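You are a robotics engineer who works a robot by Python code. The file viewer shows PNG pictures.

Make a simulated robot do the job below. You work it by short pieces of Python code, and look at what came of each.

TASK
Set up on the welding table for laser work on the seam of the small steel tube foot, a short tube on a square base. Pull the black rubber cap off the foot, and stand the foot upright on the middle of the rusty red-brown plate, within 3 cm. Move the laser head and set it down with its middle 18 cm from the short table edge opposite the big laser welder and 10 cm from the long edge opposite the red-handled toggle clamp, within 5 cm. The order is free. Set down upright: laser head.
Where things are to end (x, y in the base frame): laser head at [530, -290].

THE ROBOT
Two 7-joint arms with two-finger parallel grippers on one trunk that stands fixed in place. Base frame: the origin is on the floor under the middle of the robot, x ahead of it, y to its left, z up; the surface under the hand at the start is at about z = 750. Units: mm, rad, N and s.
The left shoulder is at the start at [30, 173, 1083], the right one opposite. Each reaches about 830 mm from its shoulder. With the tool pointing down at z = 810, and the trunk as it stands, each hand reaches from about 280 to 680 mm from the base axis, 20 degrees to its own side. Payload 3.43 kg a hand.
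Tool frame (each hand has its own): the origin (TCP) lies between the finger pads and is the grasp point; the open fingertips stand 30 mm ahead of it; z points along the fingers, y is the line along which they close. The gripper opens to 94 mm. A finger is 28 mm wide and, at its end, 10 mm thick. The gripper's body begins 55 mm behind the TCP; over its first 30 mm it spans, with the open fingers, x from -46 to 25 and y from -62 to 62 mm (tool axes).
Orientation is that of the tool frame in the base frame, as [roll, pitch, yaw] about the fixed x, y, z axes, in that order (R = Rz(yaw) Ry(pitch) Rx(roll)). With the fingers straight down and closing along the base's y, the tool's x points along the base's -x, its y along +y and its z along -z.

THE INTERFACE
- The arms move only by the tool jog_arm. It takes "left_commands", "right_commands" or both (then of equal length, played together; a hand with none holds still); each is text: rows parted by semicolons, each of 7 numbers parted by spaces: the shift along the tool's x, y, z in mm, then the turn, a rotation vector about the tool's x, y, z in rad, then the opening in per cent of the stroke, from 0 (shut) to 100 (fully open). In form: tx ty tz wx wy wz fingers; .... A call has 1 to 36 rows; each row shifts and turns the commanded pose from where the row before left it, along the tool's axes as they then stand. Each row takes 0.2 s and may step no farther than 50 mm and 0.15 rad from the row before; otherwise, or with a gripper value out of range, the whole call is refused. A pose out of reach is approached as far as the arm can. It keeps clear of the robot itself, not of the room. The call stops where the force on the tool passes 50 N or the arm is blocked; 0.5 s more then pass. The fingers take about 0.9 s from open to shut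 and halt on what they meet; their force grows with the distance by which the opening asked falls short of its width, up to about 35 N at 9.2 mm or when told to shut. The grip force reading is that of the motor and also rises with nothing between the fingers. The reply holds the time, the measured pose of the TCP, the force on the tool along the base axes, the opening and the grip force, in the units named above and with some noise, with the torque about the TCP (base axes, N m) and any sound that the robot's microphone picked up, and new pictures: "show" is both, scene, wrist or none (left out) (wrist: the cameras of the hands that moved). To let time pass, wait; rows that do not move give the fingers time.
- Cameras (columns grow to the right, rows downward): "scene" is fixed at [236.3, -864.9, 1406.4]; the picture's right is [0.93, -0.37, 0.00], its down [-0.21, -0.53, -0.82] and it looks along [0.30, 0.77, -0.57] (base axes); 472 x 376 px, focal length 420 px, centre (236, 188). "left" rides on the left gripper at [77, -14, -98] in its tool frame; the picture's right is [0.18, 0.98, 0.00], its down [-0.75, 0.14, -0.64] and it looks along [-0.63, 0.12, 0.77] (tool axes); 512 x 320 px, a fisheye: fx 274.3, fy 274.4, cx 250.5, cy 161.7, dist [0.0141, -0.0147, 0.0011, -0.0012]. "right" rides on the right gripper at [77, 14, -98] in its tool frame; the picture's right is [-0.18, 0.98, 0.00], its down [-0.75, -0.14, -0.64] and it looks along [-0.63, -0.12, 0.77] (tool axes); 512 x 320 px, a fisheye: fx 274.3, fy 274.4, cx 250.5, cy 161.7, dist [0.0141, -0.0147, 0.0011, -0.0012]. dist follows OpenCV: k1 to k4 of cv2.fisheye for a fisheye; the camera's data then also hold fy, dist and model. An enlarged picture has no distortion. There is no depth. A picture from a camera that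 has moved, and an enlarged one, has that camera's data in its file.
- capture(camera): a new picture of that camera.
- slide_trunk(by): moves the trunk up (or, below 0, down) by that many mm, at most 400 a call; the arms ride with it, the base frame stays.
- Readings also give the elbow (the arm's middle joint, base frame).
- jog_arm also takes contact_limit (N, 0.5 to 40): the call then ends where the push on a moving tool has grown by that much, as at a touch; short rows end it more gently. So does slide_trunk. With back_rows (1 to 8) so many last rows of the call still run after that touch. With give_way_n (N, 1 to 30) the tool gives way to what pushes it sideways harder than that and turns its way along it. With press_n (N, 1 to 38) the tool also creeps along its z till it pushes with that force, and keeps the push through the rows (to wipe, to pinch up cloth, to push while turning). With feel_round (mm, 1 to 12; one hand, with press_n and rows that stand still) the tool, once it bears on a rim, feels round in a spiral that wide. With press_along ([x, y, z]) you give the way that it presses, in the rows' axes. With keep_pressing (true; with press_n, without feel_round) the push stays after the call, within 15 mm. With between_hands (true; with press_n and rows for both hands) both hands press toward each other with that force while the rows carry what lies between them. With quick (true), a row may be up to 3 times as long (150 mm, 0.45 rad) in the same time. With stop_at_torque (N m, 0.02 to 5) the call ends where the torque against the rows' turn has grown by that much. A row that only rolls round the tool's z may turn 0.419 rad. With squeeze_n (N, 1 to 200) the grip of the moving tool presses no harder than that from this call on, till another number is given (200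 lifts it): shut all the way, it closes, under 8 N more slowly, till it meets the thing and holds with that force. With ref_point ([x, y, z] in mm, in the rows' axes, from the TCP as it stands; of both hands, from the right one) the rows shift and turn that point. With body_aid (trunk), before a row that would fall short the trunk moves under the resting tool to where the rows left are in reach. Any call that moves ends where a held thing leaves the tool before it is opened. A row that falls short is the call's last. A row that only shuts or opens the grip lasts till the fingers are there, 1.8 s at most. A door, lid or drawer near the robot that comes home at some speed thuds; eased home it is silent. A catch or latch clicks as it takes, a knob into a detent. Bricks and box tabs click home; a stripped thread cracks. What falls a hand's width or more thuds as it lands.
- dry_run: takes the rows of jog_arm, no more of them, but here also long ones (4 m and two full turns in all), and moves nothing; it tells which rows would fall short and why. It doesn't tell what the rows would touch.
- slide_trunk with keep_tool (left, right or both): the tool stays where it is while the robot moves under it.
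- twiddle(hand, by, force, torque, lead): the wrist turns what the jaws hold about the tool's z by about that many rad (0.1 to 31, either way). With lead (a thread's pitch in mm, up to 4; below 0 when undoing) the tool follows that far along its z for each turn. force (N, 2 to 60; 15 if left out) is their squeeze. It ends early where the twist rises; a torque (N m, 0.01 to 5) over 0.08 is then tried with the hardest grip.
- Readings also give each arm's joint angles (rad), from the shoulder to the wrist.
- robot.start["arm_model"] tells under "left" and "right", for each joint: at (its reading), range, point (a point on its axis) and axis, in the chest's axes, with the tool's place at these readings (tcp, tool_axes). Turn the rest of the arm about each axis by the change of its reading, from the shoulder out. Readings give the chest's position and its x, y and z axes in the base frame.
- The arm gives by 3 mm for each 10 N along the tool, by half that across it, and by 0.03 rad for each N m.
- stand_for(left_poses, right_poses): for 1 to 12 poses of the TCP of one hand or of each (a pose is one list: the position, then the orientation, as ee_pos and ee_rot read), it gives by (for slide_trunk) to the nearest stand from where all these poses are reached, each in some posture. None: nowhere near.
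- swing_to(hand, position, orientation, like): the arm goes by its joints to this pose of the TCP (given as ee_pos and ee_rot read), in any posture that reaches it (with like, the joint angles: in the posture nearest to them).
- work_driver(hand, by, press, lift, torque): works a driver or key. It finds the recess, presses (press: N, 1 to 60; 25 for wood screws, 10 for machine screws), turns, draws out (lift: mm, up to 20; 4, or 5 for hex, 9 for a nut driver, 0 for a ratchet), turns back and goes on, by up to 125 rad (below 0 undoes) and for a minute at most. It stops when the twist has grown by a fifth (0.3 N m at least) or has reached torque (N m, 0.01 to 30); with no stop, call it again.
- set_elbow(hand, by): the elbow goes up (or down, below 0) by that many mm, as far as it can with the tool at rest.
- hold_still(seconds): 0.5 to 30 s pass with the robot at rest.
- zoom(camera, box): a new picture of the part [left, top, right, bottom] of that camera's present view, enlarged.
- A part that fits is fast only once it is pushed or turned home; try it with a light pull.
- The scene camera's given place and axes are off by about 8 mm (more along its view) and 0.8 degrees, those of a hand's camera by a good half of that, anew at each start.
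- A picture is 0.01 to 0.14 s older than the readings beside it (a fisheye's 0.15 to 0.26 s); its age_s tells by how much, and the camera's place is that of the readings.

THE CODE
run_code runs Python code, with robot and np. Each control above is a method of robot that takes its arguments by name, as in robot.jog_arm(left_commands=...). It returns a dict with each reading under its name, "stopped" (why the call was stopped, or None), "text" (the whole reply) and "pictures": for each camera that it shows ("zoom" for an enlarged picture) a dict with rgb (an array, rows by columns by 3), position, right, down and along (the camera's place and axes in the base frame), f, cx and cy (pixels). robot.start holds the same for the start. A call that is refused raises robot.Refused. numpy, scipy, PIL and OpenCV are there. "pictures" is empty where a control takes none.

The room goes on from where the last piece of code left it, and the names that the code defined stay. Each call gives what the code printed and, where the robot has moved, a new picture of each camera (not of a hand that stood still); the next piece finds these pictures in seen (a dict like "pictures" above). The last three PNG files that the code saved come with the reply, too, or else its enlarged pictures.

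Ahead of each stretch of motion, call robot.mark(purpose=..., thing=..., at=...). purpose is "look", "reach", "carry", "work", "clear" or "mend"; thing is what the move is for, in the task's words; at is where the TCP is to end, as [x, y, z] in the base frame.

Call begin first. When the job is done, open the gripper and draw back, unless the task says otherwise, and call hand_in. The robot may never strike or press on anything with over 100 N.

Request:
begin()

```text
The code runs in /workdir/runs/start0.
time_s: 0.0
left_ee_pos: [422.3, 80.5, 1031.6]
left_ee_rot: [-3.141, 0.001, 3.14]
left_wrist_force: [-0.2, -0.1, 1.1]
left_moment: [0.0, -0.05, 0.01]
left_width: 94.1
left_grip_force: 0.0
left_joint angles: [-0.52, 0.438, -0.222, 1.847, -0.286, 0.997, 0.483]
left_elbow: [179.9, 195.0, 1370.0]
right_ee_pos: [418.7, -240.9, 1103.3]
right_ee_rot: [3.141, 0.001, 3.141]
right_wrist_force: [-0.4, -1.0, -0.6]
right_moment: [0.01, 0.01, 0.0]
right_width: 93.9
right_grip_force: 0.0
right_joint angles: [-0.038, 0.201, -0.002, 1.735, -0.37, 1.241, 0.164]
right_elbow: [128.9, -274.8, 1374.0]
trunk travel left (down, up): [-200.0, 210.0]
chest position: [1.7, 0.5, 1082.6]
chest axes: [[1.0, 0.0, 0.0], [0.0, 1.0, 0.0], [0.0, 0.0, 1.0]]
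at 0 s; pictures: scene, right, left
```

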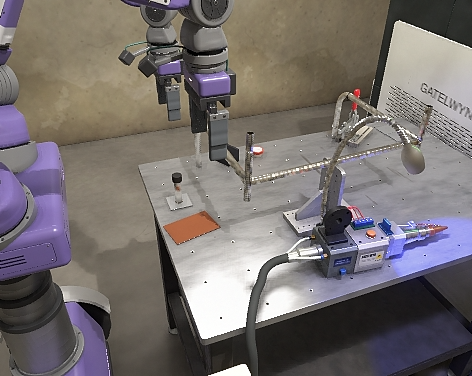

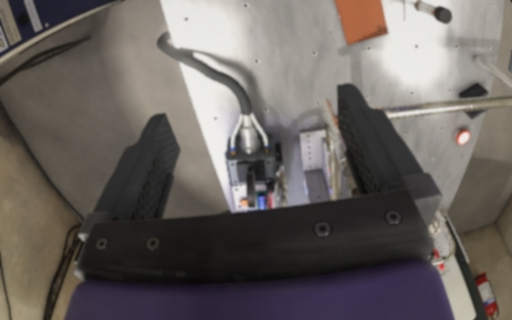

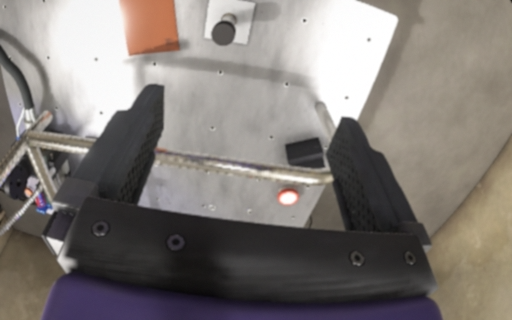

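```python
import numpy as np, cv2
from PIL import Image
print(robot.start.keys())
for k,v in robot.start['pictures'].items():
    print(k,{a:(b if a!='rgb' else b.shape) for a,b in v.items()})
print(robot.start['arm_model'])
z1=robot.zoom(camera='scene',box=[150,155,240,255])
z2=robot.zoom(camera='scene',box=[270,170,460,310])
z3=robot.zoom(camera='scene',box=[120,70,472,376])
for z in (z1,z2,z3):
    print(z['text'])
    print({a:(b if a!='rgb' else b.shape) for a,b in z['pictures']['zoom'].items()})
```

```text
dict_keys(['stopped', 'text', 'time_s', 'left_ee_pos', 'left_ee_rot', 'left_wrist_force', 'left_moment', 'left_width', 'left_grip_force', 'left_joint angles', 'left_elbow', 'right_ee_pos', 'right_ee_rot', 'right_wrist_force', 'right_moment', 'right_width', 'right_grip_force', 'right_joint angles', 'right_elbow', 'trunk travel left (down, up)', 'chest position', 'chest axes', 'pictures', 'arm_model'])
scene {'position': array([ 236.3, -864.9, 1406.4]), 'right': array([ 0.9306, -0.3661,  0.    ]), 'down': array([-0.2085, -0.5298, -0.8221]), 'along': array([ 0.301 ,  0.765 , -0.5694]), 'f': 420.3, 'cx': 236.0, 'cy': 188.0, 'age_s': 0.043, 'rgb': (376, 472, 3)}
right {'position': array([ 342.6, -227.1, 1201.9]), 'right': array([ 1.847e-01,  9.828e-01, -2.000e-04]), 'down': array([ 0.754 , -0.1414,  0.6414]), 'along': array([ 0.6303, -0.1186, -0.7672]), 'f': 274.3, 'cx': 250.5, 'cy': 161.7, 'fy': 274.4, 'dist': array([ 0.0141, -0.0147,  0.0011, -0.0012]), 'model': 'fisheye', 'age_s': 0.185, 'rgb': (320, 512, 3)}
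left {'position': array([ 344.7,   66.6, 1129.9]), 'right': array([-1.835e-01,  9.830e-01,  7.000e-04]), 'down': array([0.7531, 0.1402, 0.6427]), 'along': array([ 0.6317,  0.1185, -0.7661]), 'f': 274.3, 'cx': 250.5, 'cy': 161.7, 'fy': 274.4, 'dist': array([ 0.0141, -0.0147,  0.0011, -0.0012]), 'model': 'fisheye', 'age_s': 0.244, 'rgb': (320, 512, 3)}
{'left': {'at': [-0.51993, 0.43738, -0.22235, 1.84603, -0.28554, 0.99693, 0.48398], 'range': [[-2.25147, 2.25147], [-1.46608, 2.05949], [-2.56563, 2.56563], [0.03491, 2.56563], [-2.86234, 2.86234], [-2.00713, 2.00713], [-3.00197, 3.00197]], 'point': [[30.0, 119.2, -148.5], [30.0, 173.4, 0.0], [65.6, 184.4, 89.3], [179.6, 196.6, 286.8], [271.4, 159.6, 263.8], [421.9, 80.5, 153.9], [421.9, 80.5, 83.9]], 'axis': [[0.0, 0.3429, 0.9394], [0.4968, 0.8153, -0.2976], [-0.3677, -0.1129, -0.9231], [0.3112, 0.9205, -0.2365], [-0.7434, 0.3908, 0.5428], [0.4653, 0.8851, 0.0001], [-0.0001, 0.0, 1.0]], 'slides': [False, False, False, False, False, False, False], 'tcp': [421.9, 80.5, -51.1], 'tool_axes': [[-1.0, 0.0, -0.0001], [0.0, 1.0, 0.0], [0.0001, 0.0, -1.0]]}, 'right': {'at': [-0.03752, 0.20106, -0.00122, 1.73451, -0.37036, 1.24145, 0.16371], 'range': [[-2.25147, 2.25147], [-1.46608, 2.05949], [-2.56563, 2.56563], [0.03491, 2.56563], [-2.86234, 2.86234], [-2.00713, 2.00713], [-3.00197, 3.00197]], 'point': [[30.0, -119.2, -148.5], [30.0, -173.4, 0.0], [49.3, -205.3, 89.3], [129.1, -275.9, 291.4], [230.6, -272.1, 291.9], [419.6, -241.0, 226.4], [419.6, -241.0, 156.4]], 'axis': [[0.0, 0.3429, -0.9394], [-0.0375, 0.9387, 0.3427], [0.1996, -0.329, 0.923], [-0.0363, 0.9388, 0.3424], [0.9336, 0.1541, -0.3234], [-0.1629, 0.9866, -0.0001], [0.0001, -0.0001, -1.0]], 'slides': [False, False, False, False, False, False, False], 'tcp': [419.6, -241.0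, 21.4], 'tool_axes': [[-1.0, 0.0001, -0.0001], [0.0001, 1.0, -0.0001], [0.0001, -0.0001, -1.0]]}}
3.76 times; it has an f, cx and cy of its own
{'position': array([ 236.3, -864.9, 1406.4]), 'right': array([ 0.9306, -0.3661,  0.    ]), 'down': array([-0.2085, -0.5298, -0.8221]), 'along': array([ 0.301 ,  0.765 , -0.5694]), 'f': 1580.3, 'cx': 390.2, 'cy': 124.1, 'age_s': 0.043, 'rgb': (376, 472, 3)}
2.48 times; it has an f, cx and cy of its own
{'position': array([ 236.3, -864.9, 1406.4]), 'right': array([ 0.9306, -0.3661,  0.    ]), 'down': array([-0.2085, -0.5298, -0.8221]), 'along': array([ 0.301 ,  0.765 , -0.5694]), 'f': 1044.1, 'cx': -84.5, 'cy': 58.8, 'age_s': 0.043, 'rgb': (376, 472, 3)}
1.23 times; it has an f, cx and cy of its own
{'position': array([ 236.3, -864.9, 1406.4]), 'right': array([ 0.9306, -0.3661,  0.    ]), 'down': array([-0.2085, -0.5298, -0.8221]), 'along': array([ 0.301 ,  0.765 , -0.5694]), 'f': 516.5, 'cx': 182.0, 'cy': 145.0, 'age_s': 0.043, 'rgb': (376, 472, 3)}
at 0 s; pictures: 002_zoom.png, 003_zoom.png, 004_zoom.png
```

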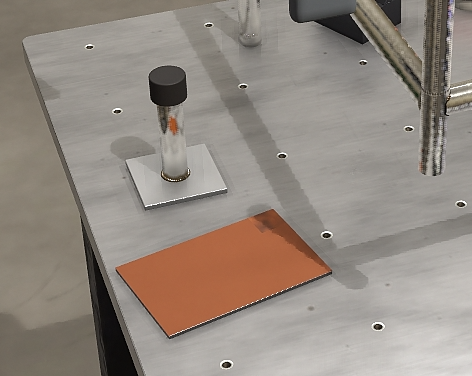

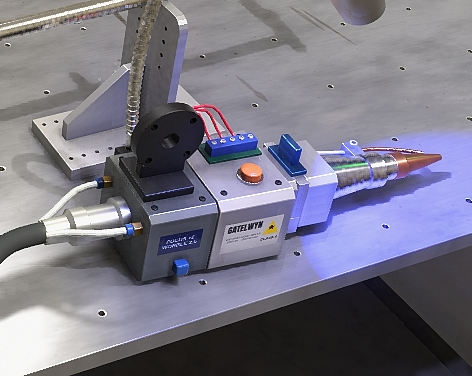

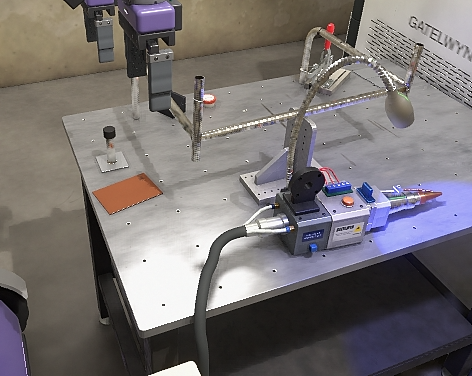

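```python
from scipy.spatial.transform import Rotation as Rot
def ray(c,u,v):
    if c.get('model')=='fisheye':
        K=np.array([[c['f'],0,c['cx']],[0,c['fy'],c['cy']],[0,0,1.]])
        x,y=cv2.fisheye.undistortPoints(np.array([[[u,v]]],float),K,np.array(c['dist'],float))[0,0]
    else:
        x,y=(u-c['cx'])/c['f'],(v-c['cy'])/c['f']
    d=x*c['right']+y*c['down']+c['along']
    return np.array(c['position'],float),d/np.linalg.norm(d)
def onz(c,u,v,z):
    o,d=ray(c,u,v); return o+d*(z-o[2])/d[2]
def proj(c,p):
    q=np.array(p,float)-c['position']
    x,y,z=q@c['right'],q@c['down'],q@c['along']
    if c.get('model')=='fisheye':
        K=np.array([[c['f'],0,c['cx']],[0,c['fy'],c['cy']],[0,0,1.]])
        return cv2.fisheye.distortPoints(np.array([[[x/z,y/z]]]),K,np.array(c['dist'],float))[0,0]
    return np.array([c['cx']+c['f']*x/z,c['cy']+c['f']*y/z])
def tri(*obs):
    A=np.zeros((3,3));b=np.zeros(3);rs=[]
    for c,u,v in obs:
        o,d=ray(c,u,v);M=np.eye(3)-np.outer(d,d);A+=M;b+=M@o;rs.append((o,M))
    p=np.linalg.solve(A,b)
    return p.round(1),[round(float(np.linalg.norm(M@(p-o))),1) for o,M in rs]
def zm(cam,box,name=None,s=2):
    z=robot.zoom(camera=cam,box=box)['pictures']['zoom']
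    if name:
        im=Image.fromarray(z['rgb']); im=im.resize((im.width*s,im.height*s),Image.LANCZOS); im.save(name)
    return z
S0=robot.start['pictures']
A=z1['pictures']['zoom'];B=z2['pictures']['zoom'];C=z3['pictures']['zoom']
np.set_printoptions(precision=1,suppress=True)
for n,p in dict(pl1=(116,269),pl2=(274,208),pl3=(332,271),pl4=(169,335),b1=(126,160),b2=(205,144),b3=(227,188),b4=(145,205),corner=(24,38)).items():
    print(n,onz(A,*p,753))
for n,p in dict(c1=(63,117),c2=(139,332),e=(472,230)).items(): print(n,onz(C,*p,750))
for n,p in dict(h1=(144,288),h2=(208,270),h3=(282,251),tip=(441,158)).items(): print(n,onz(B,*p,750))
zr=zm('right',[150,0,400,220],'r1.png')
zl=zm('left',[100,0,300,125],'l1.png')
zs=zm('scene',[230,80,460,260],'s1.png')
```

```text
pl1 [358.3 -74.5 753. ]
pl2 [472.4 -50.8 753. ]
pl3 [ 486.5 -127.1  753. ]
pl4 [ 373.8 -147.6  753. ]
b1 [392.6  39.7 753. ]
b2 [449.7  38.1 753. ]
b3 [449.3 -17.7 753. ]
b4 [392.2 -15.7 753. ]
corner [356.8 229.5 753. ]
c1 [358.7 233.3 750. ]
c2 [ 348.4 -407.9  750. ]
e [ 971.4 -425.   750. ]
h1 [ 638.  -367.2  750. ]
h2 [ 699.8 -369.5  750. ]
h3 [ 773. -374.  750.]
tip [ 996.2 -327.2  750. ]
at 0 s; pictures: r1.png, l1.png, s1.png
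```

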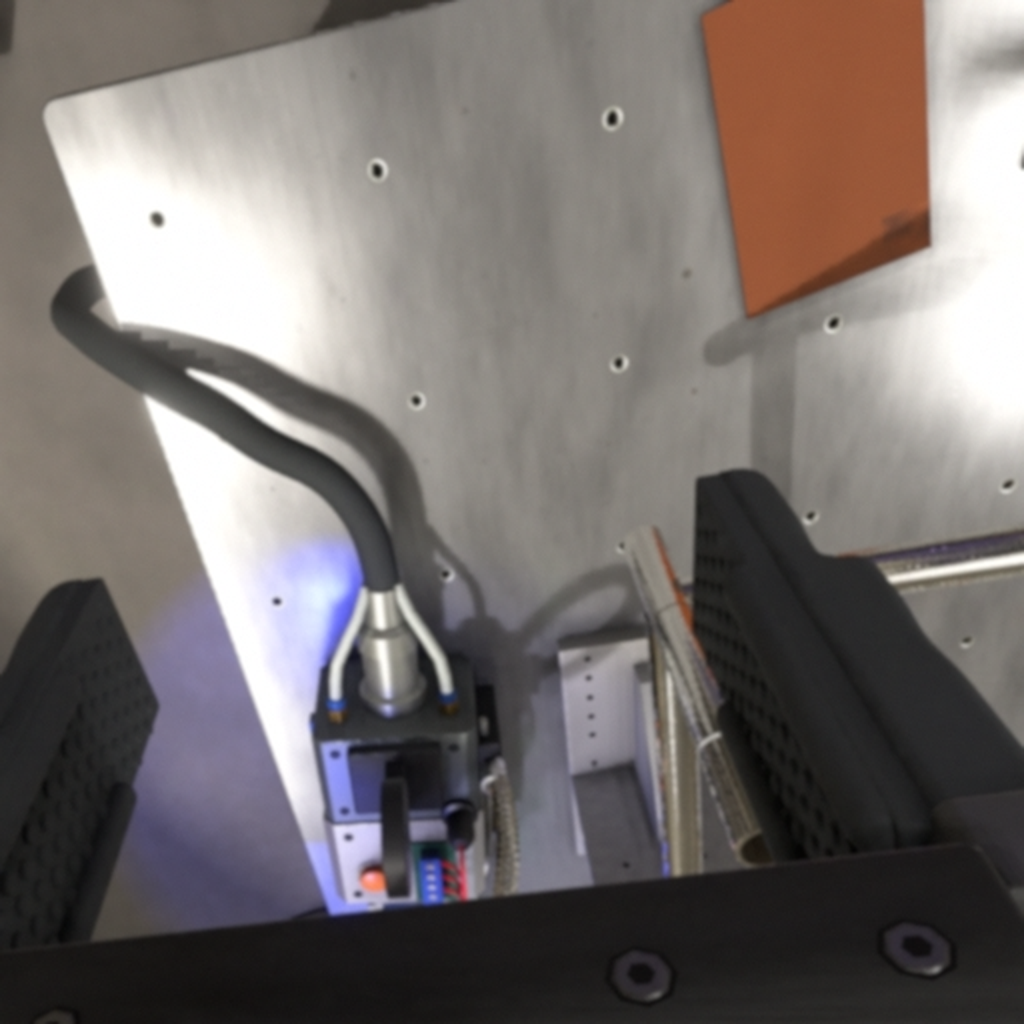

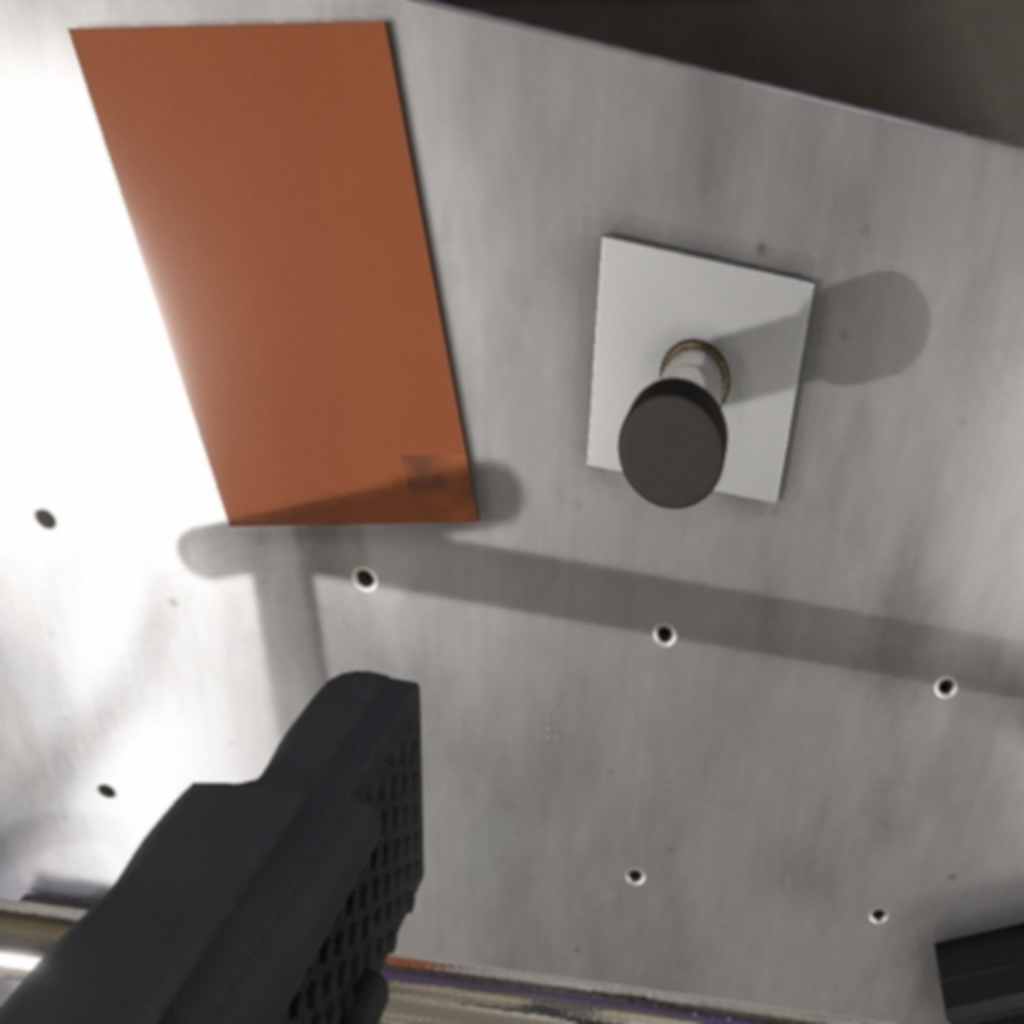

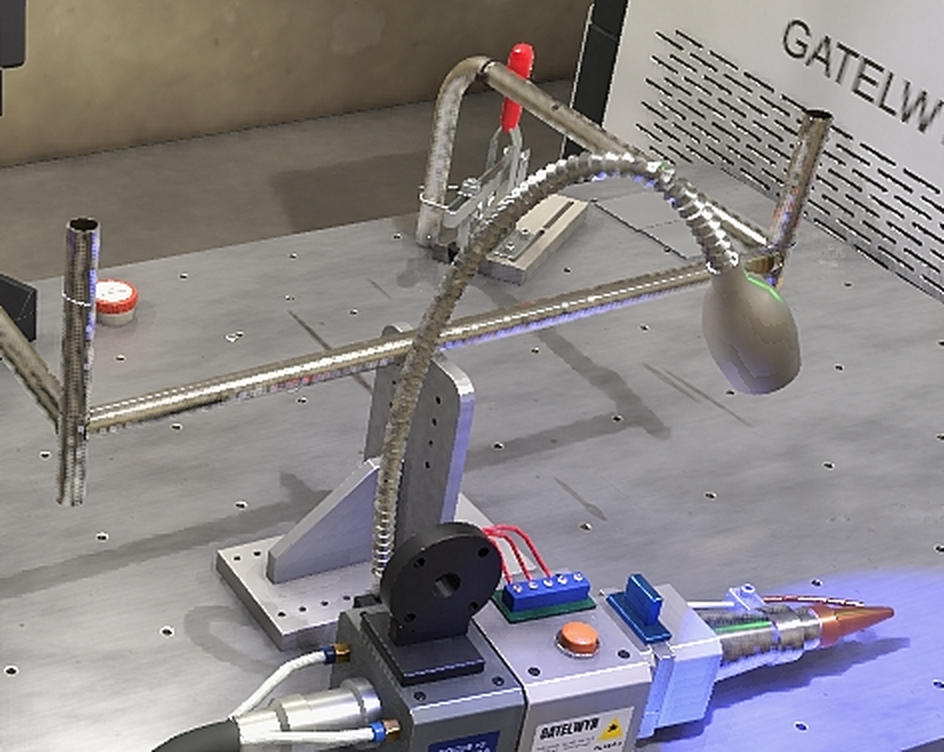

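```python
za=zm('scene',[295,185,375,250],'a.png')
zb=zm('right',[210,110,320,220],'b.png',1)
zc=zm('scene',[200,220,400,376],'c.png')
```

```text
at 0 s; pictures: a.png, b.png, c.png
```

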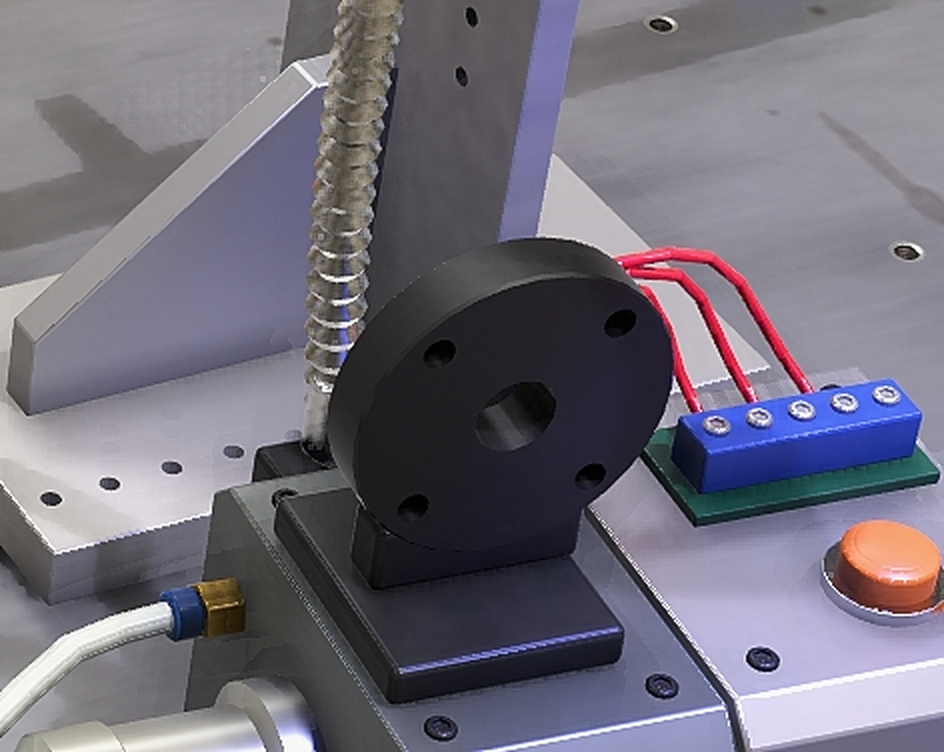

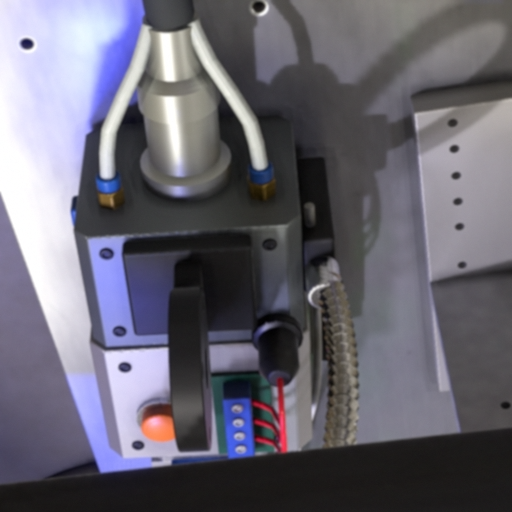

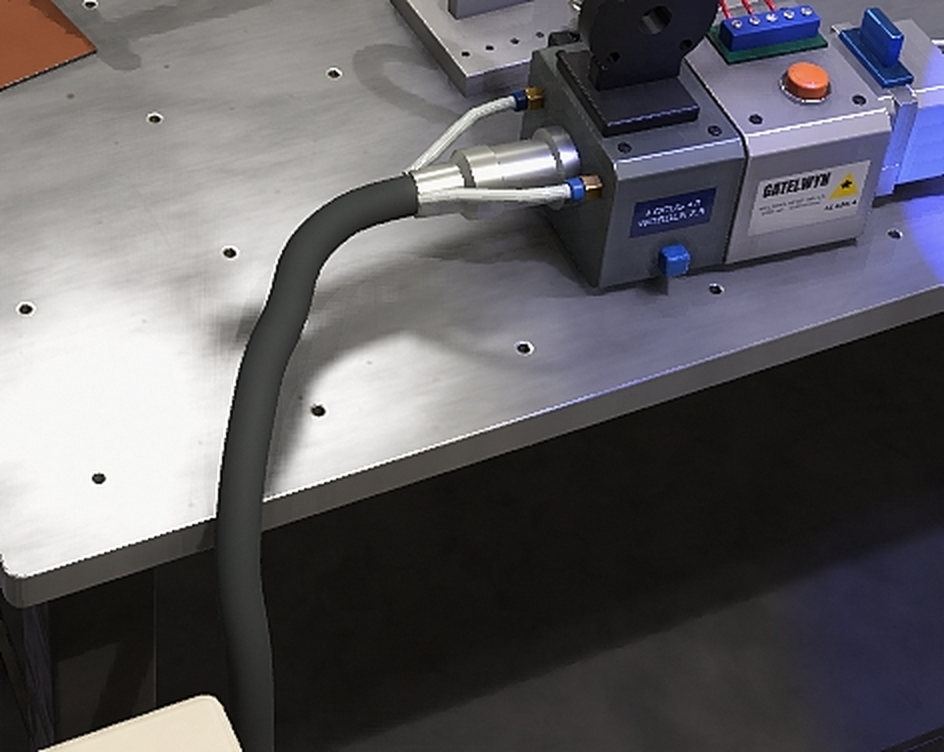

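```python
print({a:(b if a!='rgb' else b.shape) for a,b in zr.items()})
print({a:(b if a!='rgb' else b.shape) for a,b in zl.items()})
for p in [(89,47),(209,25),(117,111),(242,86),(362,62),(281,155),(408,129),(326,235),(461,204),(377,326),(226,364)]:
    print('A',p,onz(A,*p,750))
for p in [(98,478),(318,410),(524,348),(715,289),(895,234),(25,309),(229,253),(154,118),(334,73)]:
    print('zc',p,onz(zc,p[0]/2,p[1]/2,750))
for p in [(157,218),(377,169),(612,118),(416,400),(618,363),(833,322),(277,601),(447,574),(622,546),(810,516),(1008,485),(966,640),(45,100),(146,400),(330,912),(700,14),(750,317),(930,245)]:
    print('zr',p,onz(zr,*(np.array(p)*zr['rgb'].shape[1]/1024),750))
for p in [(45,518),(365,578),(664,635),(945,686),(106,790),(635,876),(878,915),(70,29),(387,21),(478,520),(230,524),(603,235),(815,283),(778,502),(587,464),(410,0),(1023,148)]:
    print('zl',p,onz(zl,*(np.array(p)*zl['rgb'].shape[1]/1024),750))
```

```text
{'position': array([ 342.6, -227.1, 1201.9]), 'right': array([ 0.2,  1. , -0. ]), 'down': array([ 0.8, -0.1,  0.6]), 'along': array([ 0.6, -0.1, -0.8]), 'f': 450.6, 'cx': 196.7, 'cy': 372.2, 'age_s': 0.185, 'rgb': (512, 512, 3)}
{'position': array([ 344.7,   66.6, 1129.9]), 'right': array([-0.2,  1. ,  0. ]), 'down': array([0.8, 0.1, 0.6]), 'along': array([ 0.6,  0.1, -0.8]), 'f': 561.4, 'cx': 395.9, 'cy': 506.7, 'age_s': 0.244, 'rgb': (512, 512, 3)}
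A (89, 47) [402.2 202.4 750. ]
A (209, 25) [499.2 200.1 750. ]
A (117, 111) [401.8 106.6 750. ]
A (242, 86) [497.6 105.1 750. ]
A (362, 62) [593.9 103.5 750. ]
A (281, 155) [497.1   9.5 750. ]
A (408, 129) [593.    6.4 750. ]
A (326, 235) [496.5 -87.5 750. ]
A (461, 204) [593.2 -89.4 750. ]
A (377, 326) [ 495.8 -183.3  750. ]
A (226, 364) [ 399.6 -181.6  750. ]
zc (98, 478) [ 397.9 -375.2  750. ]
zc (318, 410) [ 494.7 -376.3  750. ]
zc (524, 348) [ 591.3 -378.3  750. ]
zc (715, 289) [ 687.3 -379.5  750. ]
zc (895, 234) [ 783.5 -381.1  750. ]
zc (25, 309) [ 398.6 -278.6  750. ]
zc (229, 253) [ 495.  -280.4  750. ]
zc (154, 118) [ 496.  -183.3  750. ]
zc (334, 73) [ 592.7 -185.2  750. ]
zr (157, 218) [ 398.6 -343.4  750. ]
zr (377, 169) [ 398.5 -244.8  750. ]
zr (612, 118) [ 398.9 -145.9  750. ]
zr (416, 400) [ 497.4 -244.9  750. ]
zr (618, 363) [ 498.  -146.1  750. ]
zr (833, 322) [497.9 -46.4 750. ]
zr (277, 601) [ 595.5 -343.1  750. ]
zr (447, 574) [ 596.3 -244.1  750. ]
zr (622, 546) [ 596.9 -146.6  750. ]
zr (810, 516) [597.5 -46.5 750. ]
zr (1008, 485) [598.6  54.1 750. ]
zr (966, 640) [697.1  53.3 750. ]
zr (45, 100) [ 349.9 -373.6  750. ]
zr (146, 400) [ 472.7 -376.4  750. ]
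zr (330, 912) [ 871.  -376.4  750. ]
zr (700, 14) [ 371.4 -111.1  750. ]
zr (750, 317) [488.4 -84.8 750. ]
zr (930, 245) [472.4  -7.8 750. ]
zl (45, 518) [ 497.2 -149.4  750. ]
zl (365, 578) [497.8 -49.2 750. ]
zl (664, 635) [498.9  50.9 750. ]
zl (945, 686) [498.9 151.  750. ]
zl (106, 790) [ 597.  -149.9  750. ]
zl (635, 876) [598.8  50.4 750. ]
zl (878, 915) [599.5 150.5 750. ]
zl (70, 29) [ 370.2 -115.2  750. ]
zl (387, 21) [353.9 -35.8 750. ]
zl (478, 520) [472.2 -12.3 750. ]
zl (230, 524) [488.2 -91.1 750. ]
zl (603, 235) [388.7  21.5 750. ]
zl (815, 283) [389.   81.9 750. ]
zl (778, 502) [449.1  81.9 750. ]
zl (587, 464) [449.   21.1 750. ]
zl (410, 0) [348.8 -30.  750. ]
zl (1023, 148) [348.8 130.7 750. ]
at 0 s; pictures: none, as the robot has not moved
```

```python
from scipy.optimize import least_squares
np.set_printoptions(precision=2,suppress=True)
obsS=[(A,p) for p in [(89,47),(209,25),(117,111),(242,86),(362,62),(281,155),(408,129),(326,235),(461,204),(377,326),(226,364)]]+[(zc,(p[0]/2,p[1]/2)) for p in [(98,478),(318,410),(524,348),(715,289),(895,234),(25,309),(229,253),(154,118),(334,73)]]
obsR=[(zr,(p[0]/2,p[1]/2)) for p in [(157,218),(377,169),(612,118),(416,400),(618,363),(833,322),(277,601),(447,574),(622,546),(810,516),(1008,485),(966,640)]]
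obsL=[(zl,(p[0]/2,p[1]/2)) for p in [(45,518),(365,578),(664,635),(945,686),(106,790),(635,876),(878,915)]]
def corr(c,d):
    c=dict(c);R=Rot.from_rotvec(d[3:]).as_matrix()
    c['position']=c['position']+d[:3]
    for k in('right','down','along'): c[k]=R@c[k]
    return c
def idx(o,dy): 
    out=[]
    for c,p in o:
        q=onz(c,*p,750); out.append((round((q[0]-500)/100),round((q[1]+dy+50)/100)))
    return out
iS,iR,iL=idx(obsS,38),idx(obsR,0),idx(obsL,0)
def res(x):
    r=[]
    gx,gy,gz,th=x[18:22]
    for k,(o,ii,sp,sr) in enumerate([(obsS,iS,8,.014),(obsR,iR,4,.007),(obsL,iL,4,.007)]):
        d=x[6*k:6*k+6]
        for (c,p),(i,j) in zip(o,ii):
            P=np.array([gx+100*(i*np.cos(th)-j*np.sin(th)),gy+100*(i*np.sin(th)+j*np.cos(th)),gz])
            r+=list((proj(corr(c,d),P)-p)/0.6)
        r+=list(d[:3]/sp)+list(d[3:]/sr)
    r.append((gz-750)/5)
    return np.array(r)
x0=np.zeros(22);x0[18:21]=[500,-50,750]
sol=least_squares(res,x0,x_scale=[1,1,1,.001,.001,.001]*3+[1,1,1,.001])
print(sol.cost,len(sol.fun));
with np.printoptions(precision=4): print(sol.x[:6],sol.x[6:12],sol.x[12:18],sol.x[18:])
dS,dR,dL=sol.x[:6],sol.x[6:12],sol.x[12:18]
Ac,Bc,Cc,zac,zcc,zsc=[corr(c,dS) for c in (A,B,C,za,zc,zs)]
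zrc,zbc=corr(zr,dR),corr(zb,dR); zlc=corr(zl,dL)
print('cap top',tri((Ac,167.5,75),(zlc,673/2,449/2)))
for a,b in [((126,160),(815,283)),((205,144),(778,502)),((227,188),(587,464)),((145,205),(603,235))]:
    print('base',tri((Ac,*a),(zlc,b[0]/2,b[1]/2)))
for a,b in [((116,269),(387,21)),((274,208),(478,520)),((332,271),(230,524)),((169,335),(70,29))]:
    print('plate',tri((Ac,*a),(zlc,b[0]/2,b[1]/2)))
print('screw a',tri((zac,440/2,727/2),(zbc,106,253)))
print('screw b',tri((zac,661/2,686/2),(zbc,119,331)))
print('screw c',tri((zac,283/2,497/2),(zbc,269,244)))
print('screw d',tri((zac,762/2,659/2),(zbc,124,367)))
print('button',tri((zac,888/2,545/2),(zbc,159,424)))
print('term1',tri((zac,716/2,425/2),(zbc,236,408)))
print('goose base',tri((zac,315/2,455/2),(zbc,320,262)))
for n,p in dict(h1=(144,288),h2=(208,270),h3=(282,251)).items(): print(n,onz(Bc,*p,750))
for n,p in dict(c1=(63,117),c2=(139,332),e=(472,230)).items(): print(n,onz(Cc,*p,750))
```

```text
13.492549328435913 97
[-5.5849  5.9506 12.4599  0.0051 -0.0088  0.0072] [-0.1994 -0.2909  2.1947 -0.01   -0.0008 -0.0016] [ 1.5958 -1.1967 -3.5372 -0.0014 -0.0001  0.0045] [499.7687 -50.1299 747.2303  -0.0017]
cap top (array([420.2,  50.3, 834.3]), [0.7, 0.7])
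base (array([390.7,  80.2, 750.1]), [0.6, 0.6])
base (array([450.3,  80.5, 749.4]), [0.4, 0.4])
base (array([449.9,  20.4, 750.9]), [0.3, 0.3])
base (array([390.5,  20.5, 751.6]), [0.5, 0.5])
plate (array([356.4, -37.1, 748.4]), [0.5, 0.5])
plate (array([473.8, -12.8, 750.1]), [0.7, 0.7])
plate (array([489.6, -91. , 749.6]), [0.2, 0.2])
plate (array([ 372.7, -115.1,  750.4]), [0.3, 0.3])
screw a (array([ 655.3, -323.7,  825.6]), [0.1, 0.1])
screw b (array([ 699. , -328.2,  825.5]), [0.1, 0.1])
screw c (array([ 661.3, -258.1,  826.5]), [0.1, 0.1])
screw d (array([ 718.8, -330.3,  827.6]), [0.0, 0.0])
button (array([ 750.4, -320.6,  836.2]), [1.3, 1.3])
term1 (array([ 737.6, -284.2,  842.1]), [0.0, 0.0])
goose base (array([ 681.2, -239.5,  817.7]), [0.9, 0.9])
h1 [ 646.09 -340.61  750.  ]
h2 [ 710.1  -342.08  750.  ]
h3 [ 785.95 -345.76  750.  ]
c1 [354.55 275.99 750.  ]
c2 [ 348.02 -386.61  750.  ]
e [ 992.52 -395.74  750.  ]
at 0 s; pictures: none, as the robot has not moved
```

```python
Lc=corr(S0['left'],dL);Rc=corr(S0['right'],dR);Sc=corr(S0['scene'],dS)
print('tube top',tri((zsc,83/2,224/2),(zrc,757/2,850/2)))
print('tube bot',tri((zsc,70/2,500/2),(zrc,640/2,535/2)))
print('conn end',tri((zcc,413/2,192/2),(zbc,168,22)))
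print('stand corner',tri((zac,52/2,552/2),(zbc,415,112)))
zd=zm('left',[0,90,140,240],'d.png',1)
ze=zm('scene',[360,195,460,275],'e.png')
zf=zm('scene',[190,110,290,210],'f.png')
```

```text
tube top (array([ 530.3, -167.5, 1039.3]), [0.5, 0.5])
tube bot (array([ 527.2, -164.5,  871.6]), [1.1, 1.1])
conn end (array([ 575.4, -283. ,  789.6]), [0.3, 0.3])
stand corner (array([ 654.1, -191. ,  761.5]), [0.1, 0.1])
at 0 s; pictures: d.png, e.png, f.png
```

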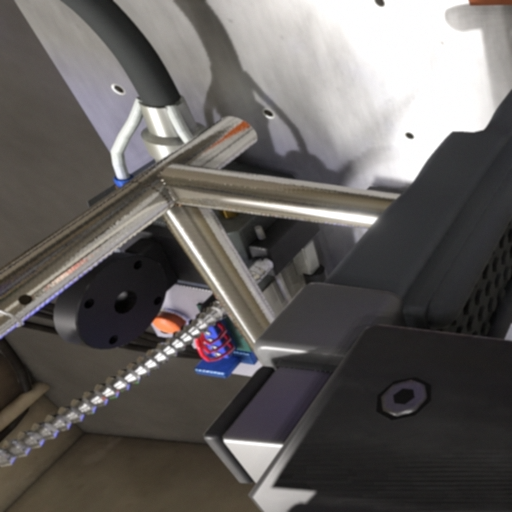

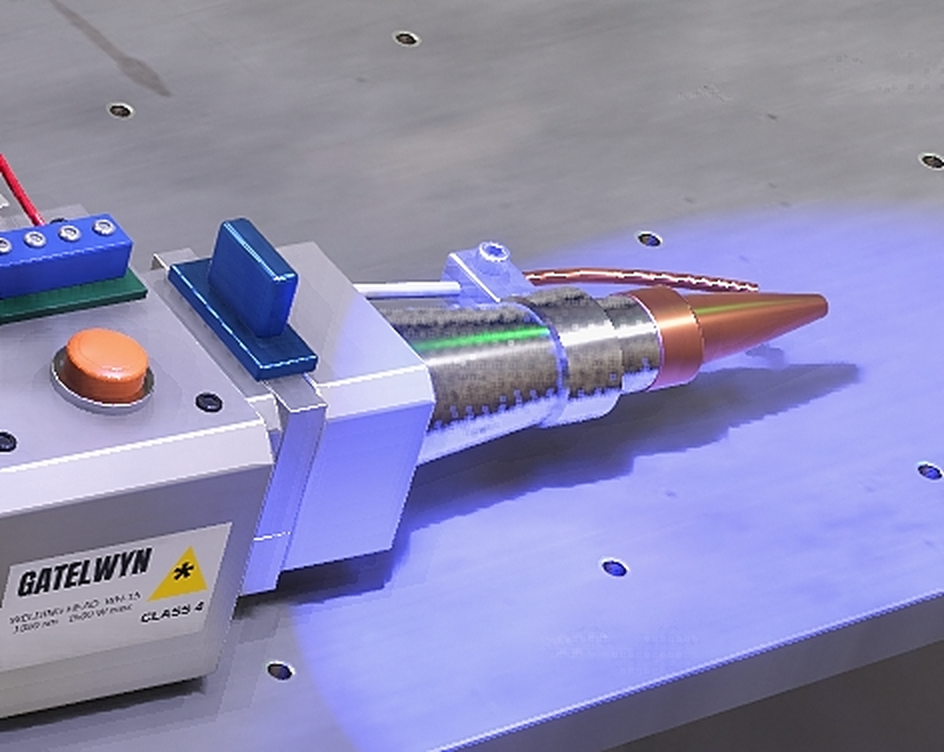

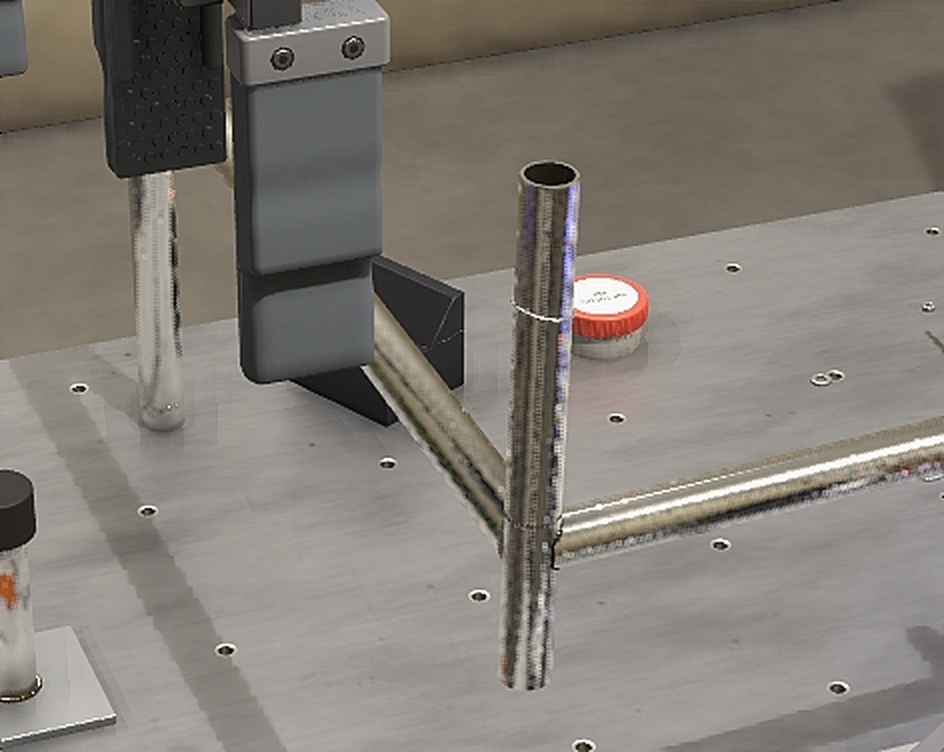

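```python
zdc,zec,zfc=corr(zd,dL),corr(ze,dS),corr(zf,dS)
print('tube bot',tri((zsc,70/2,500/2),(zrc,640/2,535/2),(zdc,240,130)))
print('joint',tri((zfc,530/2,535/2),(zdc,165,187)))
print('disc hole',tri((zac,515/2,416/2),(zdc,125,302)))
print('button',tri((zac,888/2,545/2),(zbc,159,424),(zdc,168,321)))
print('nozzle',onz(zec,827/2,305/2,789))
print('front blk',onz(zec,430/2,372/2,820),onz(zec,392/2,548/2,757))
print('leg foot',onz(zfc,161/2,420/2,750))
# rail in left camera, at joint height
for p in [(160,157),(240,168),(328,178)]: print(onz(Lc,*p,935))
for p in [(390,112),(450,106),(511,102)]: print(onz(Rc,*p,935))
def ony(c,u,v,f):
    o,d=ray(c,u,v); 
    n=np.array([np.sin(np.radians(5.9)),np.cos(np.radians(5.9)),0]); p0=np.array([658.3,-291,0])+n*f
    return o+d*((p0-o)@n)/(d@n)
for n,p in dict(c=(515,416),l=(355,440),r=(673,375),t=(545,277)).items(): print('disc',n,ony(zac,p[0]/2,p[1]/2,-8))
for p in [(380,570),(400,420),(450,290),(520,195),(600,165),(680,195),(730,265),(760,385)]: print('goose',ony(zsc,p[0]/2,p[1]/2,53),ony(zsc,p[0]/2,p[1]/2,0))
for n,p in dict(a=(175,290),b=(205,290),c=(175,448),d=(210,448)).items(): print(n,onz(zbc,*p,890))
print('hose',tri((zcc,240/2,520/2),(zrc,118/2,360/2)))
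for p in [(380,580),(355,510),(300,460),(200,405),(120,360),(70,310),(95,275)]: print([onz(zrc,p[0]/2,p[1]/2,z) for z in (790,760,700)])
```

```text
tube bot (array([ 528.1, -164.1,  871.5]), [0.5, 1.8, 1.3])
joint (array([ 529.8, -162.6,  921.7]), [0.6, 0.6])
disc hole (array([ 684.8, -292.9,  867.3]), [1.6, 1.6])
button (array([ 751. , -320.2,  834.4]), [2.2, 1.0, 1.7])
nozzle [ 974.15 -325.68  789.  ]
front blk [ 832.45 -338.35  820.  ] [ 843.06 -333.63  757.  ]
leg foot [523.98 208.78 750.  ]
[514.22  11.7  935.  ]
[513.29  87.3  935.  ]
[510.15 174.42 935.  ]
[517.2  -92.03 935.  ]
[517.45   0.55 935.  ]
[518.97 133.02 935.  ]
disc c [ 677.35 -301.01  873.83]
disc l [ 646.21 -297.79  874.76]
disc r [ 707.9  -304.17  877.01]
disc t [ 678.23 -301.1   904.82]
goose [ 680.38 -240.    837.62] [ 644.38 -289.56  884.16]
goose [ 678.51 -239.81  935.55] [ 642.66 -289.38  974.25]
goose [ 694.83 -241.49 1009.03] [ 657.67 -290.93 1041.85]
goose [ 723.84 -244.49 1056.71] [ 684.35 -293.69 1085.7 ]
goose [ 764.15 -248.66 1067.64] [ 721.44 -297.52 1095.77]
goose [ 812.87 -253.69 1045.91] [ 766.25 -302.16 1075.77]
goose [ 852.8  -257.82 1001.6 ] [ 802.99 -305.95 1035.02]
goose [ 892.53 -261.92  922.7 ] [ 839.54 -309.73  962.43]
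a [ 622.56 -287.73  890.  ]
b [ 624.39 -277.57  890.  ]
c [ 703.75 -303.62  890.  ]
d [ 706.12 -290.28  890.  ]
hose (array([ 450. , -389.6,  747. ]), [3.6, 3.6])
[array([ 572.51, -282.29,  790.  ]), array([ 589.18, -286.27,  760.  ]), array([ 622.52, -294.23,  700.  ])]
[array([ 531.96, -286.77,  790.  ]), array([ 545.7 , -291.08,  760.  ]), array([ 573.16, -299.68,  700.  ])]
[array([ 502.33, -307.05,  790.  ]), array([ 513.92, -312.82,  760.  ]), array([ 537.09, -324.36,  700.  ])]
[array([ 468.82, -345.49,  790.  ]), array([ 477.98, -354.05,  760.  ]), array([ 496.3 , -371.16,  700.  ])]
[array([ 443.39, -374.04,  790.  ]), array([ 450.7 , -384.67,  760.  ]), array([ 465.34, -405.92,  700.  ])]
[array([ 419.94, -387.37,  790.  ]), array([ 425.56, -398.96,  760.  ]), array([ 436.79, -422.14,  700.  ])]
[array([ 409.07, -371.41,  790.  ]), array([ 413.9 , -381.84,  760.  ]), array([ 423.56, -402.71,  700.  ])]
at 0 s; pictures: none, as the robot has not moved
```

```python
zg=zm('scene',[110,0,270,170],'g.png')
zh=zm('scene',[155,160,205,215],'h.png')
zgc,zhc=corr(zg,dS),corr(zh,dS)
for p in [(418.7,-240.9,1103.3),(418.7,-240.9,1158.3),(418.7+46,-240.9-62,1158.3),(418.7-25,-240.9-62,1158.3),(418.7-77,-240.9+14,1103.3+98),(422.3,80.5,1031.6)]: print(p,proj(zgc,p)*2)
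for z in (750,754,800,810,815,820,835): print(z,proj(zhc,(420.3,50.4,z))*2)
print(zhc['f'],np.linalg.norm(zhc['position']-[420,50,820]), (np.array([420,50,820])-zhc['position'])@zhc['along'])
```

```text
(418.7, -240.9, 1103.3) [547.82 564.49]
(418.7, -240.9, 1158.3) [542.96 427.84]
(464.7, -302.9, 1158.3) [723.92 474.6 ]
(393.7, -302.9, 1158.3) [528.12 504.18]
(341.7, -226.9, 1201.3) [313.73 324.66]
(422.3, 80.5, 1031.6) [375.13 435.47]
750 [456.1  566.24]
754 [454.68 549.81]
800 [437.85 356.07]
810 [434.09 312.74]
815 [432.2  290.91]
820 [430.29 268.97]
835 [424.52 202.47]
2873.4 1104.830771035792 1093.8713672004003
at 0 s; pictures: g.png, h.png
```

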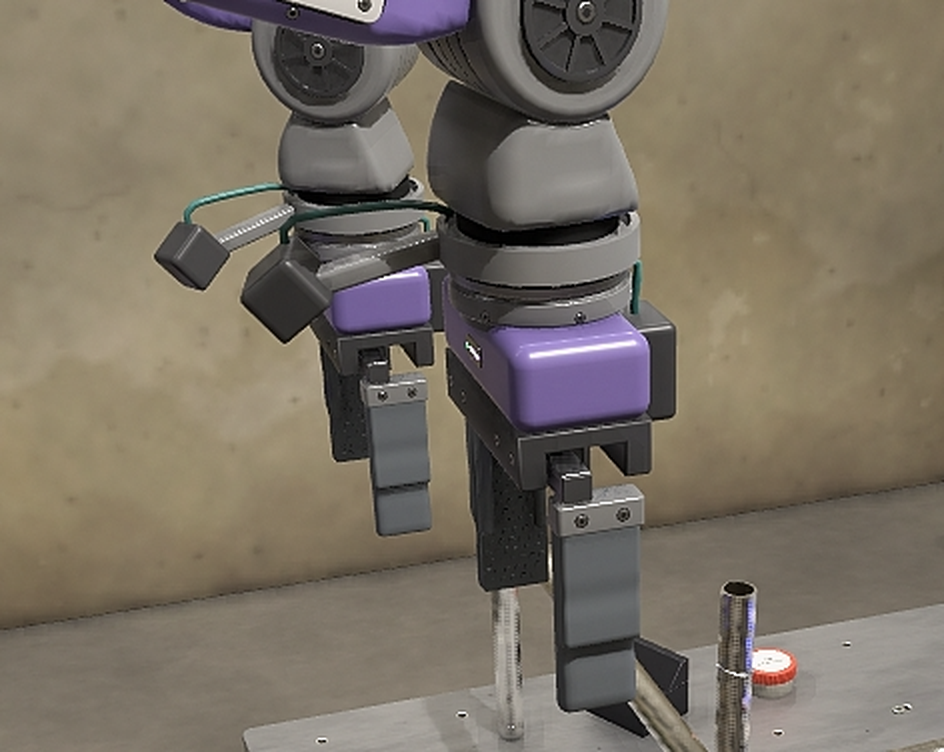

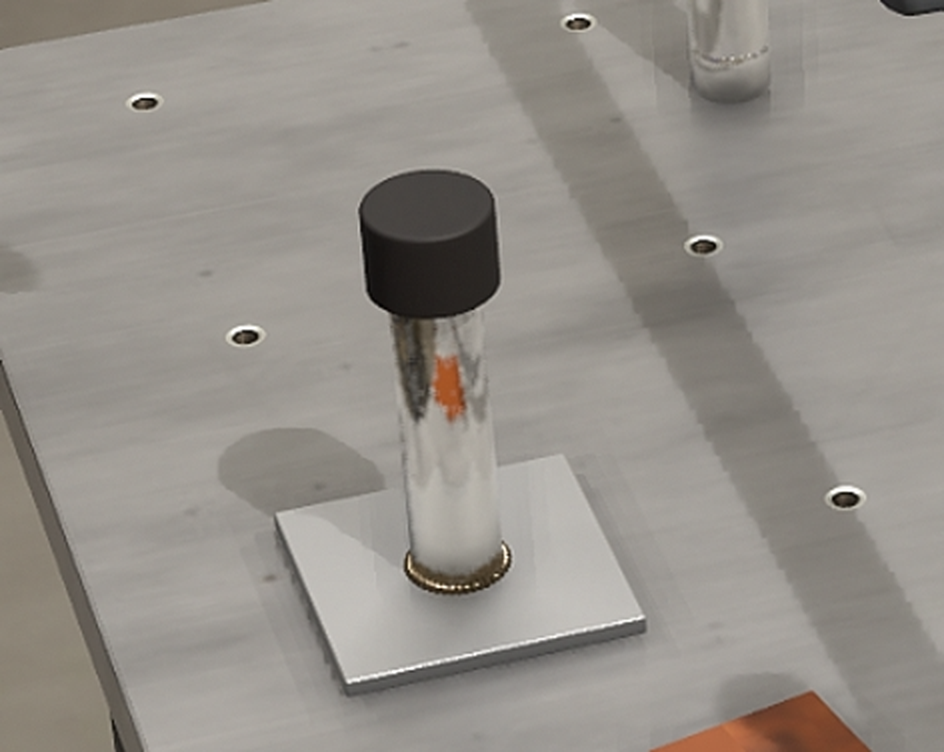

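```python
from scipy.spatial.transform import Slerp
from scipy.interpolate import CubicSpline, PchipInterpolator
R0=np.diag([-1.,1,-1])
def ori(az,t): return Rot.from_euler('z',az,degrees=True).as_matrix()@Rot.from_euler('y',-t,degrees=True).as_matrix()@R0
def eul(R): return list(Rot.from_matrix(R).as_euler('xyz'))
last=robot.start
def pose(h,r=None):
    r=r or last
    return np.array(r[h+'_ee_pos'],float),Rot.from_euler('xyz',r[h+'_ee_rot']).as_matrix()
def torows(p,R,P,Rs,G):
    out=[]
    for q,Q,g in zip(P,Rs,G):
        t=R.T@(q-p);w=Rot.from_matrix(R.T@Q).as_rotvec()
        assert np.linalg.norm(t)<49.9 and np.linalg.norm(w)<0.1499,(t,w)
        out.append(' '.join(['%.2f'%a for a in t]+['%.4f'%a for a in w]+['%.1f'%g]))
        p,R=q,Q
    return '; '.join(out)
def ease(n):
    s=np.arange(1,n+1)/n
    return 0.35*s+0.65*(3*s**2-2*s**3)
def bez(pts,s):
    pts=[np.array(p,float) for p in pts]
    while len(pts)>1: pts=[a*(1-s)+b*s for a,b in zip(pts,pts[1:])]
    return pts[0]
def path(start,ctrl,R1,n,g0,g1=None,rend=1.0,rbeg=0.0):
    p,R=start
    if R1 is None: R1=R
    g1=g0 if g1 is None else g1
    sl=Slerp([0,1],Rot.from_matrix([R,R1]));S=ease(n)
    P=[bez([p]+list(ctrl),s) for s in S]
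    Rs=[sl(np.clip((s-rbeg)/(rend-rbeg),0,1)).as_matrix() for s in S]
    G=[g1]*n if g0==g1 else [g1 if s>0.3 else g0 for s in S]
    return P,Rs,G
def rows(start,*a,**k):
    return torows(*start,*path(start,*a,**k))
def show(r):
    global last
    last=r
    print(r['text'])
FOOT=np.array([420.3,50.4]);PLATE=np.array([423.1,-64.0])
RH=ori(35,60);RL=ori(35,0);print(RH[:,2],RH[:,0])
gR=np.array([*FOOT,786.])-8*RH[:,2]
preR=gR-60*RH[:,2]
preL=np.array([*FOOT,905.])
rr=rows(pose('right'),[(380,-150,950),preR-60*RH[:,2],preR],RH,14,100,60)
ll=rows(pose('left'),[(420,50,970),preL],RL,14,100,55)
print(robot.dry_run(left_commands=ll,right_commands=rr)['text'])
DISC=np.array([678,-293,873.])
RD=ori(-6,55)
print(robot.stand_for(right_poses=[list(gR)+eul(RH),list(gR+[3,-114,3])+eul(RH),list(DISC)+eul(RD),list(DISC+[-240,9,0])+eul(RD)],left_poses=[[*FOOT,849]+eul(RL),[420,150,780]+eul(RL)])['text'])
```

```text
[ 0.71  0.5  -0.5 ] [-0.41 -0.29 -0.87]
right hand would fall short: row 8, 9, 10, 11, 12, 13 (row 8: joint 4 at its end (1 is at the shoulder); short by 38.0 mm and 0.122 rad; another posture of the arm reaches the last pose; with body_aid the robot looks for a place from which the rows are in reach)
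by: 0.0
at 0 s; pictures: scene
```

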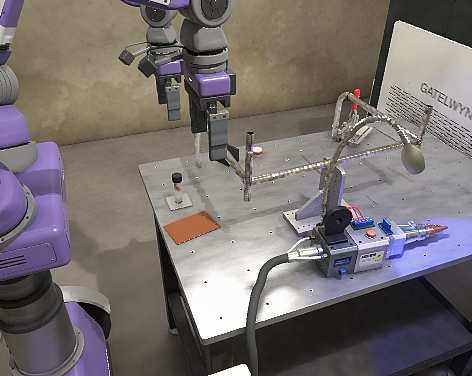

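```python
AM=robot.start['arm_model'];CH=np.array(robot.start['chest position'])
def fk(h,q,chest=None):
    m=AM[h];R=np.eye(3);t=np.zeros(3);pts=[]
    for a,p,ax,qq in zip(m['at'],m['point'],m['axis'],q):
        p=np.array(p);ax=np.array(ax)/np.linalg.norm(ax)
        pts.append(R@p+t)
        Q=Rot.from_rotvec(ax*(qq-a)).as_matrix()
        t=t+R@(p-Q@p);R=R@Q
    c=CH if chest is None else chest
    return R@np.array(m['tcp'])+t+c,R@np.array(m['tool_axes']).T,np.array(pts)+c
for q4 in (0.035,0.5,1,2,2.3,2.565):
    q=list(AM['right']['at']);q[3]=q4;p,R,pts=fk('right',q);print(q4,np.linalg.norm(pts[5]-pts[1]))
SH={'right':pts[1],'left':fk('left',AM['left']['at'])[2][1]}
def ik(h,p,R,q0):
    lo,hi=np.array(AM[h]['range']).T
    def f(q):
        a,B_,_=fk(h,q);return np.r_[a-p,200*Rot.from_matrix(B_@R.T).as_rotvec(),1.0*(q-q0)]
    s=least_squares(f,np.clip(q0,lo+1e-3,hi-1e-3),bounds=(lo,hi));return s.x,np.linalg.norm(s.fun[:6])
def check(h,P,Rs,q=None,every=1):
    q=np.array(last[h+'_joint angles']) if q is None else q
    for i,(p,R) in enumerate(zip(P,Rs)):
        q,e=ik(h,p,R,q);pts=fk(h,q)[2]
        if i%every==0 or i==len(P)-1: print(i+1,p.round(),'w',pts[5].round(),'el',pts[3].round(),'d',round(np.linalg.norm(pts[5]-pts[1])),q,round(e,1))
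    return q
RH=ori(50,58);RL=ori(45,0)
gR=np.array([*FOOT,786.])-8*RH[:,2]
preR=gR-55*RH[:,2]
P,Rs,G=path(pose('right'),[(420,-170,930),preR-45*RH[:,2],preR],RH,14,100,60)
q=check('right',P,Rs)
check('right',[gR,gR+[0,-50,20],gR+[3,-114,3]],[RH]*3,q)
rr=torows(*pose('right'),P,Rs,G)
ll=rows(pose('left'),[(420,50,970),preL],RL,14,100,55)
print(robot.dry_run(left_commands=ll,right_commands=rr)['text'])
```

```text
0.035 621.224077056919
0.5 618.3870785871912
1 578.3122273901271
2 395.2943403173606
2.3 318.8722496766482
2.565 245.4911987113609
1 [ 419. -233. 1086.] w [ 412. -237. 1291.] el [ 127. -277. 1375.] d 438 [-0.03  0.19 -0.    1.82 -0.37  1.14  0.15] 0.0
2 [ 418. -221. 1060.] w [ 401. -229. 1265.] el [ 127. -277. 1375.] d 416 [-0.02  0.19  0.    1.91 -0.37  1.    0.14] 0.0
3 [ 416. -204. 1030.] w [ 387. -219. 1233.] el [ 129. -277. 1374.] d 389 [-0.01  0.2   0.01  2.03 -0.38  0.82  0.13] 0.0
4 [ 412. -182.  998.] w [ 370. -207. 1197.] el [ 137. -277. 1371.] d 359 [-0.01  0.22  0.01  2.15 -0.41  0.61  0.12] 0.0
5 [ 407. -157.  965.] w [ 351. -192. 1159.] el [ 151. -273. 1367.] d 329 [-0.03  0.27 -0.    2.26 -0.48  0.37  0.15] 0.0
6 [ 400. -129.  933.] w [ 331. -176. 1121.] el [ 173. -256. 1363.] d 302 [-0.17  0.35 -0.15  2.36 -0.56  0.11  0.19] 0.0
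7 [ 394. -100.  905.] w [ 312. -161. 1083.] el [ 201. -226. 1354.] d 281 [-0.31  0.46 -0.3   2.44 -0.5  -0.17  0.1 ] 0.0
8 [388. -73. 881.] w [ 296. -147. 1049.] el [ 232. -201. 1336.] d 268 [-0.35  0.6  -0.32  2.49 -0.45 -0.43  0.01] 0.0
9 [383. -48. 861.] w [ 283. -136. 1017.] el [ 260. -181. 1313.] d 262 [-0.35  0.73 -0.31  2.51 -0.44 -0.66 -0.06] 0.0
10 [380. -27. 846.] w [ 275. -128.  990.] el [ 283. -165. 1287.] d 264 [-0.34  0.84 -0.3   2.5  -0.45 -0.84 -0.13] 0.0
11 [380. -11. 835.] w [ 271. -123.  967.] el [ 300. -155. 1264.] d 270 [-0.32  0.93 -0.28  2.48 -0.48 -0.97 -0.19] 0.0
12 [381.  -1. 827.] w [ 270. -122.  949.] el [ 312. -150. 1245.] d 278 [-0.3   1.   -0.27  2.45 -0.52 -1.07 -0.23] 0.0
13 [384.   6. 822.] w [ 272. -122.  936.] el [ 319. -149. 1231.] d 286 [-0.28  1.05 -0.27  2.42 -0.56 -1.13 -0.26] 0.0
14 [386.   9. 819.] w [ 274. -124.  928.] el [ 323. -148. 1223.] d 292 [-0.27  1.08 -0.28  2.4  -0.59 -1.16 -0.28] 0.0
1 [416.  45. 790.] w [304. -88. 899.] el [ 332. -123. 1195.] d 339 [-0.3   1.19 -0.22  2.22 -0.52 -1.09 -0.25] 0.0
2 [416.  -5. 810.] w [ 304. -138.  919.] el [ 327. -162. 1217.] d 320 [-0.22  1.08 -0.3   2.3  -0.68 -1.09 -0.22] 0.0
3 [419. -69. 793.] w [ 307. -202.  902.] el [ 332. -204. 1201.] d 331 [-0.08  1.09 -0.4   2.26 -0.89 -1.14 -0.18] 0.0
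every row is in reach
at 0 s; pictures: scene
```

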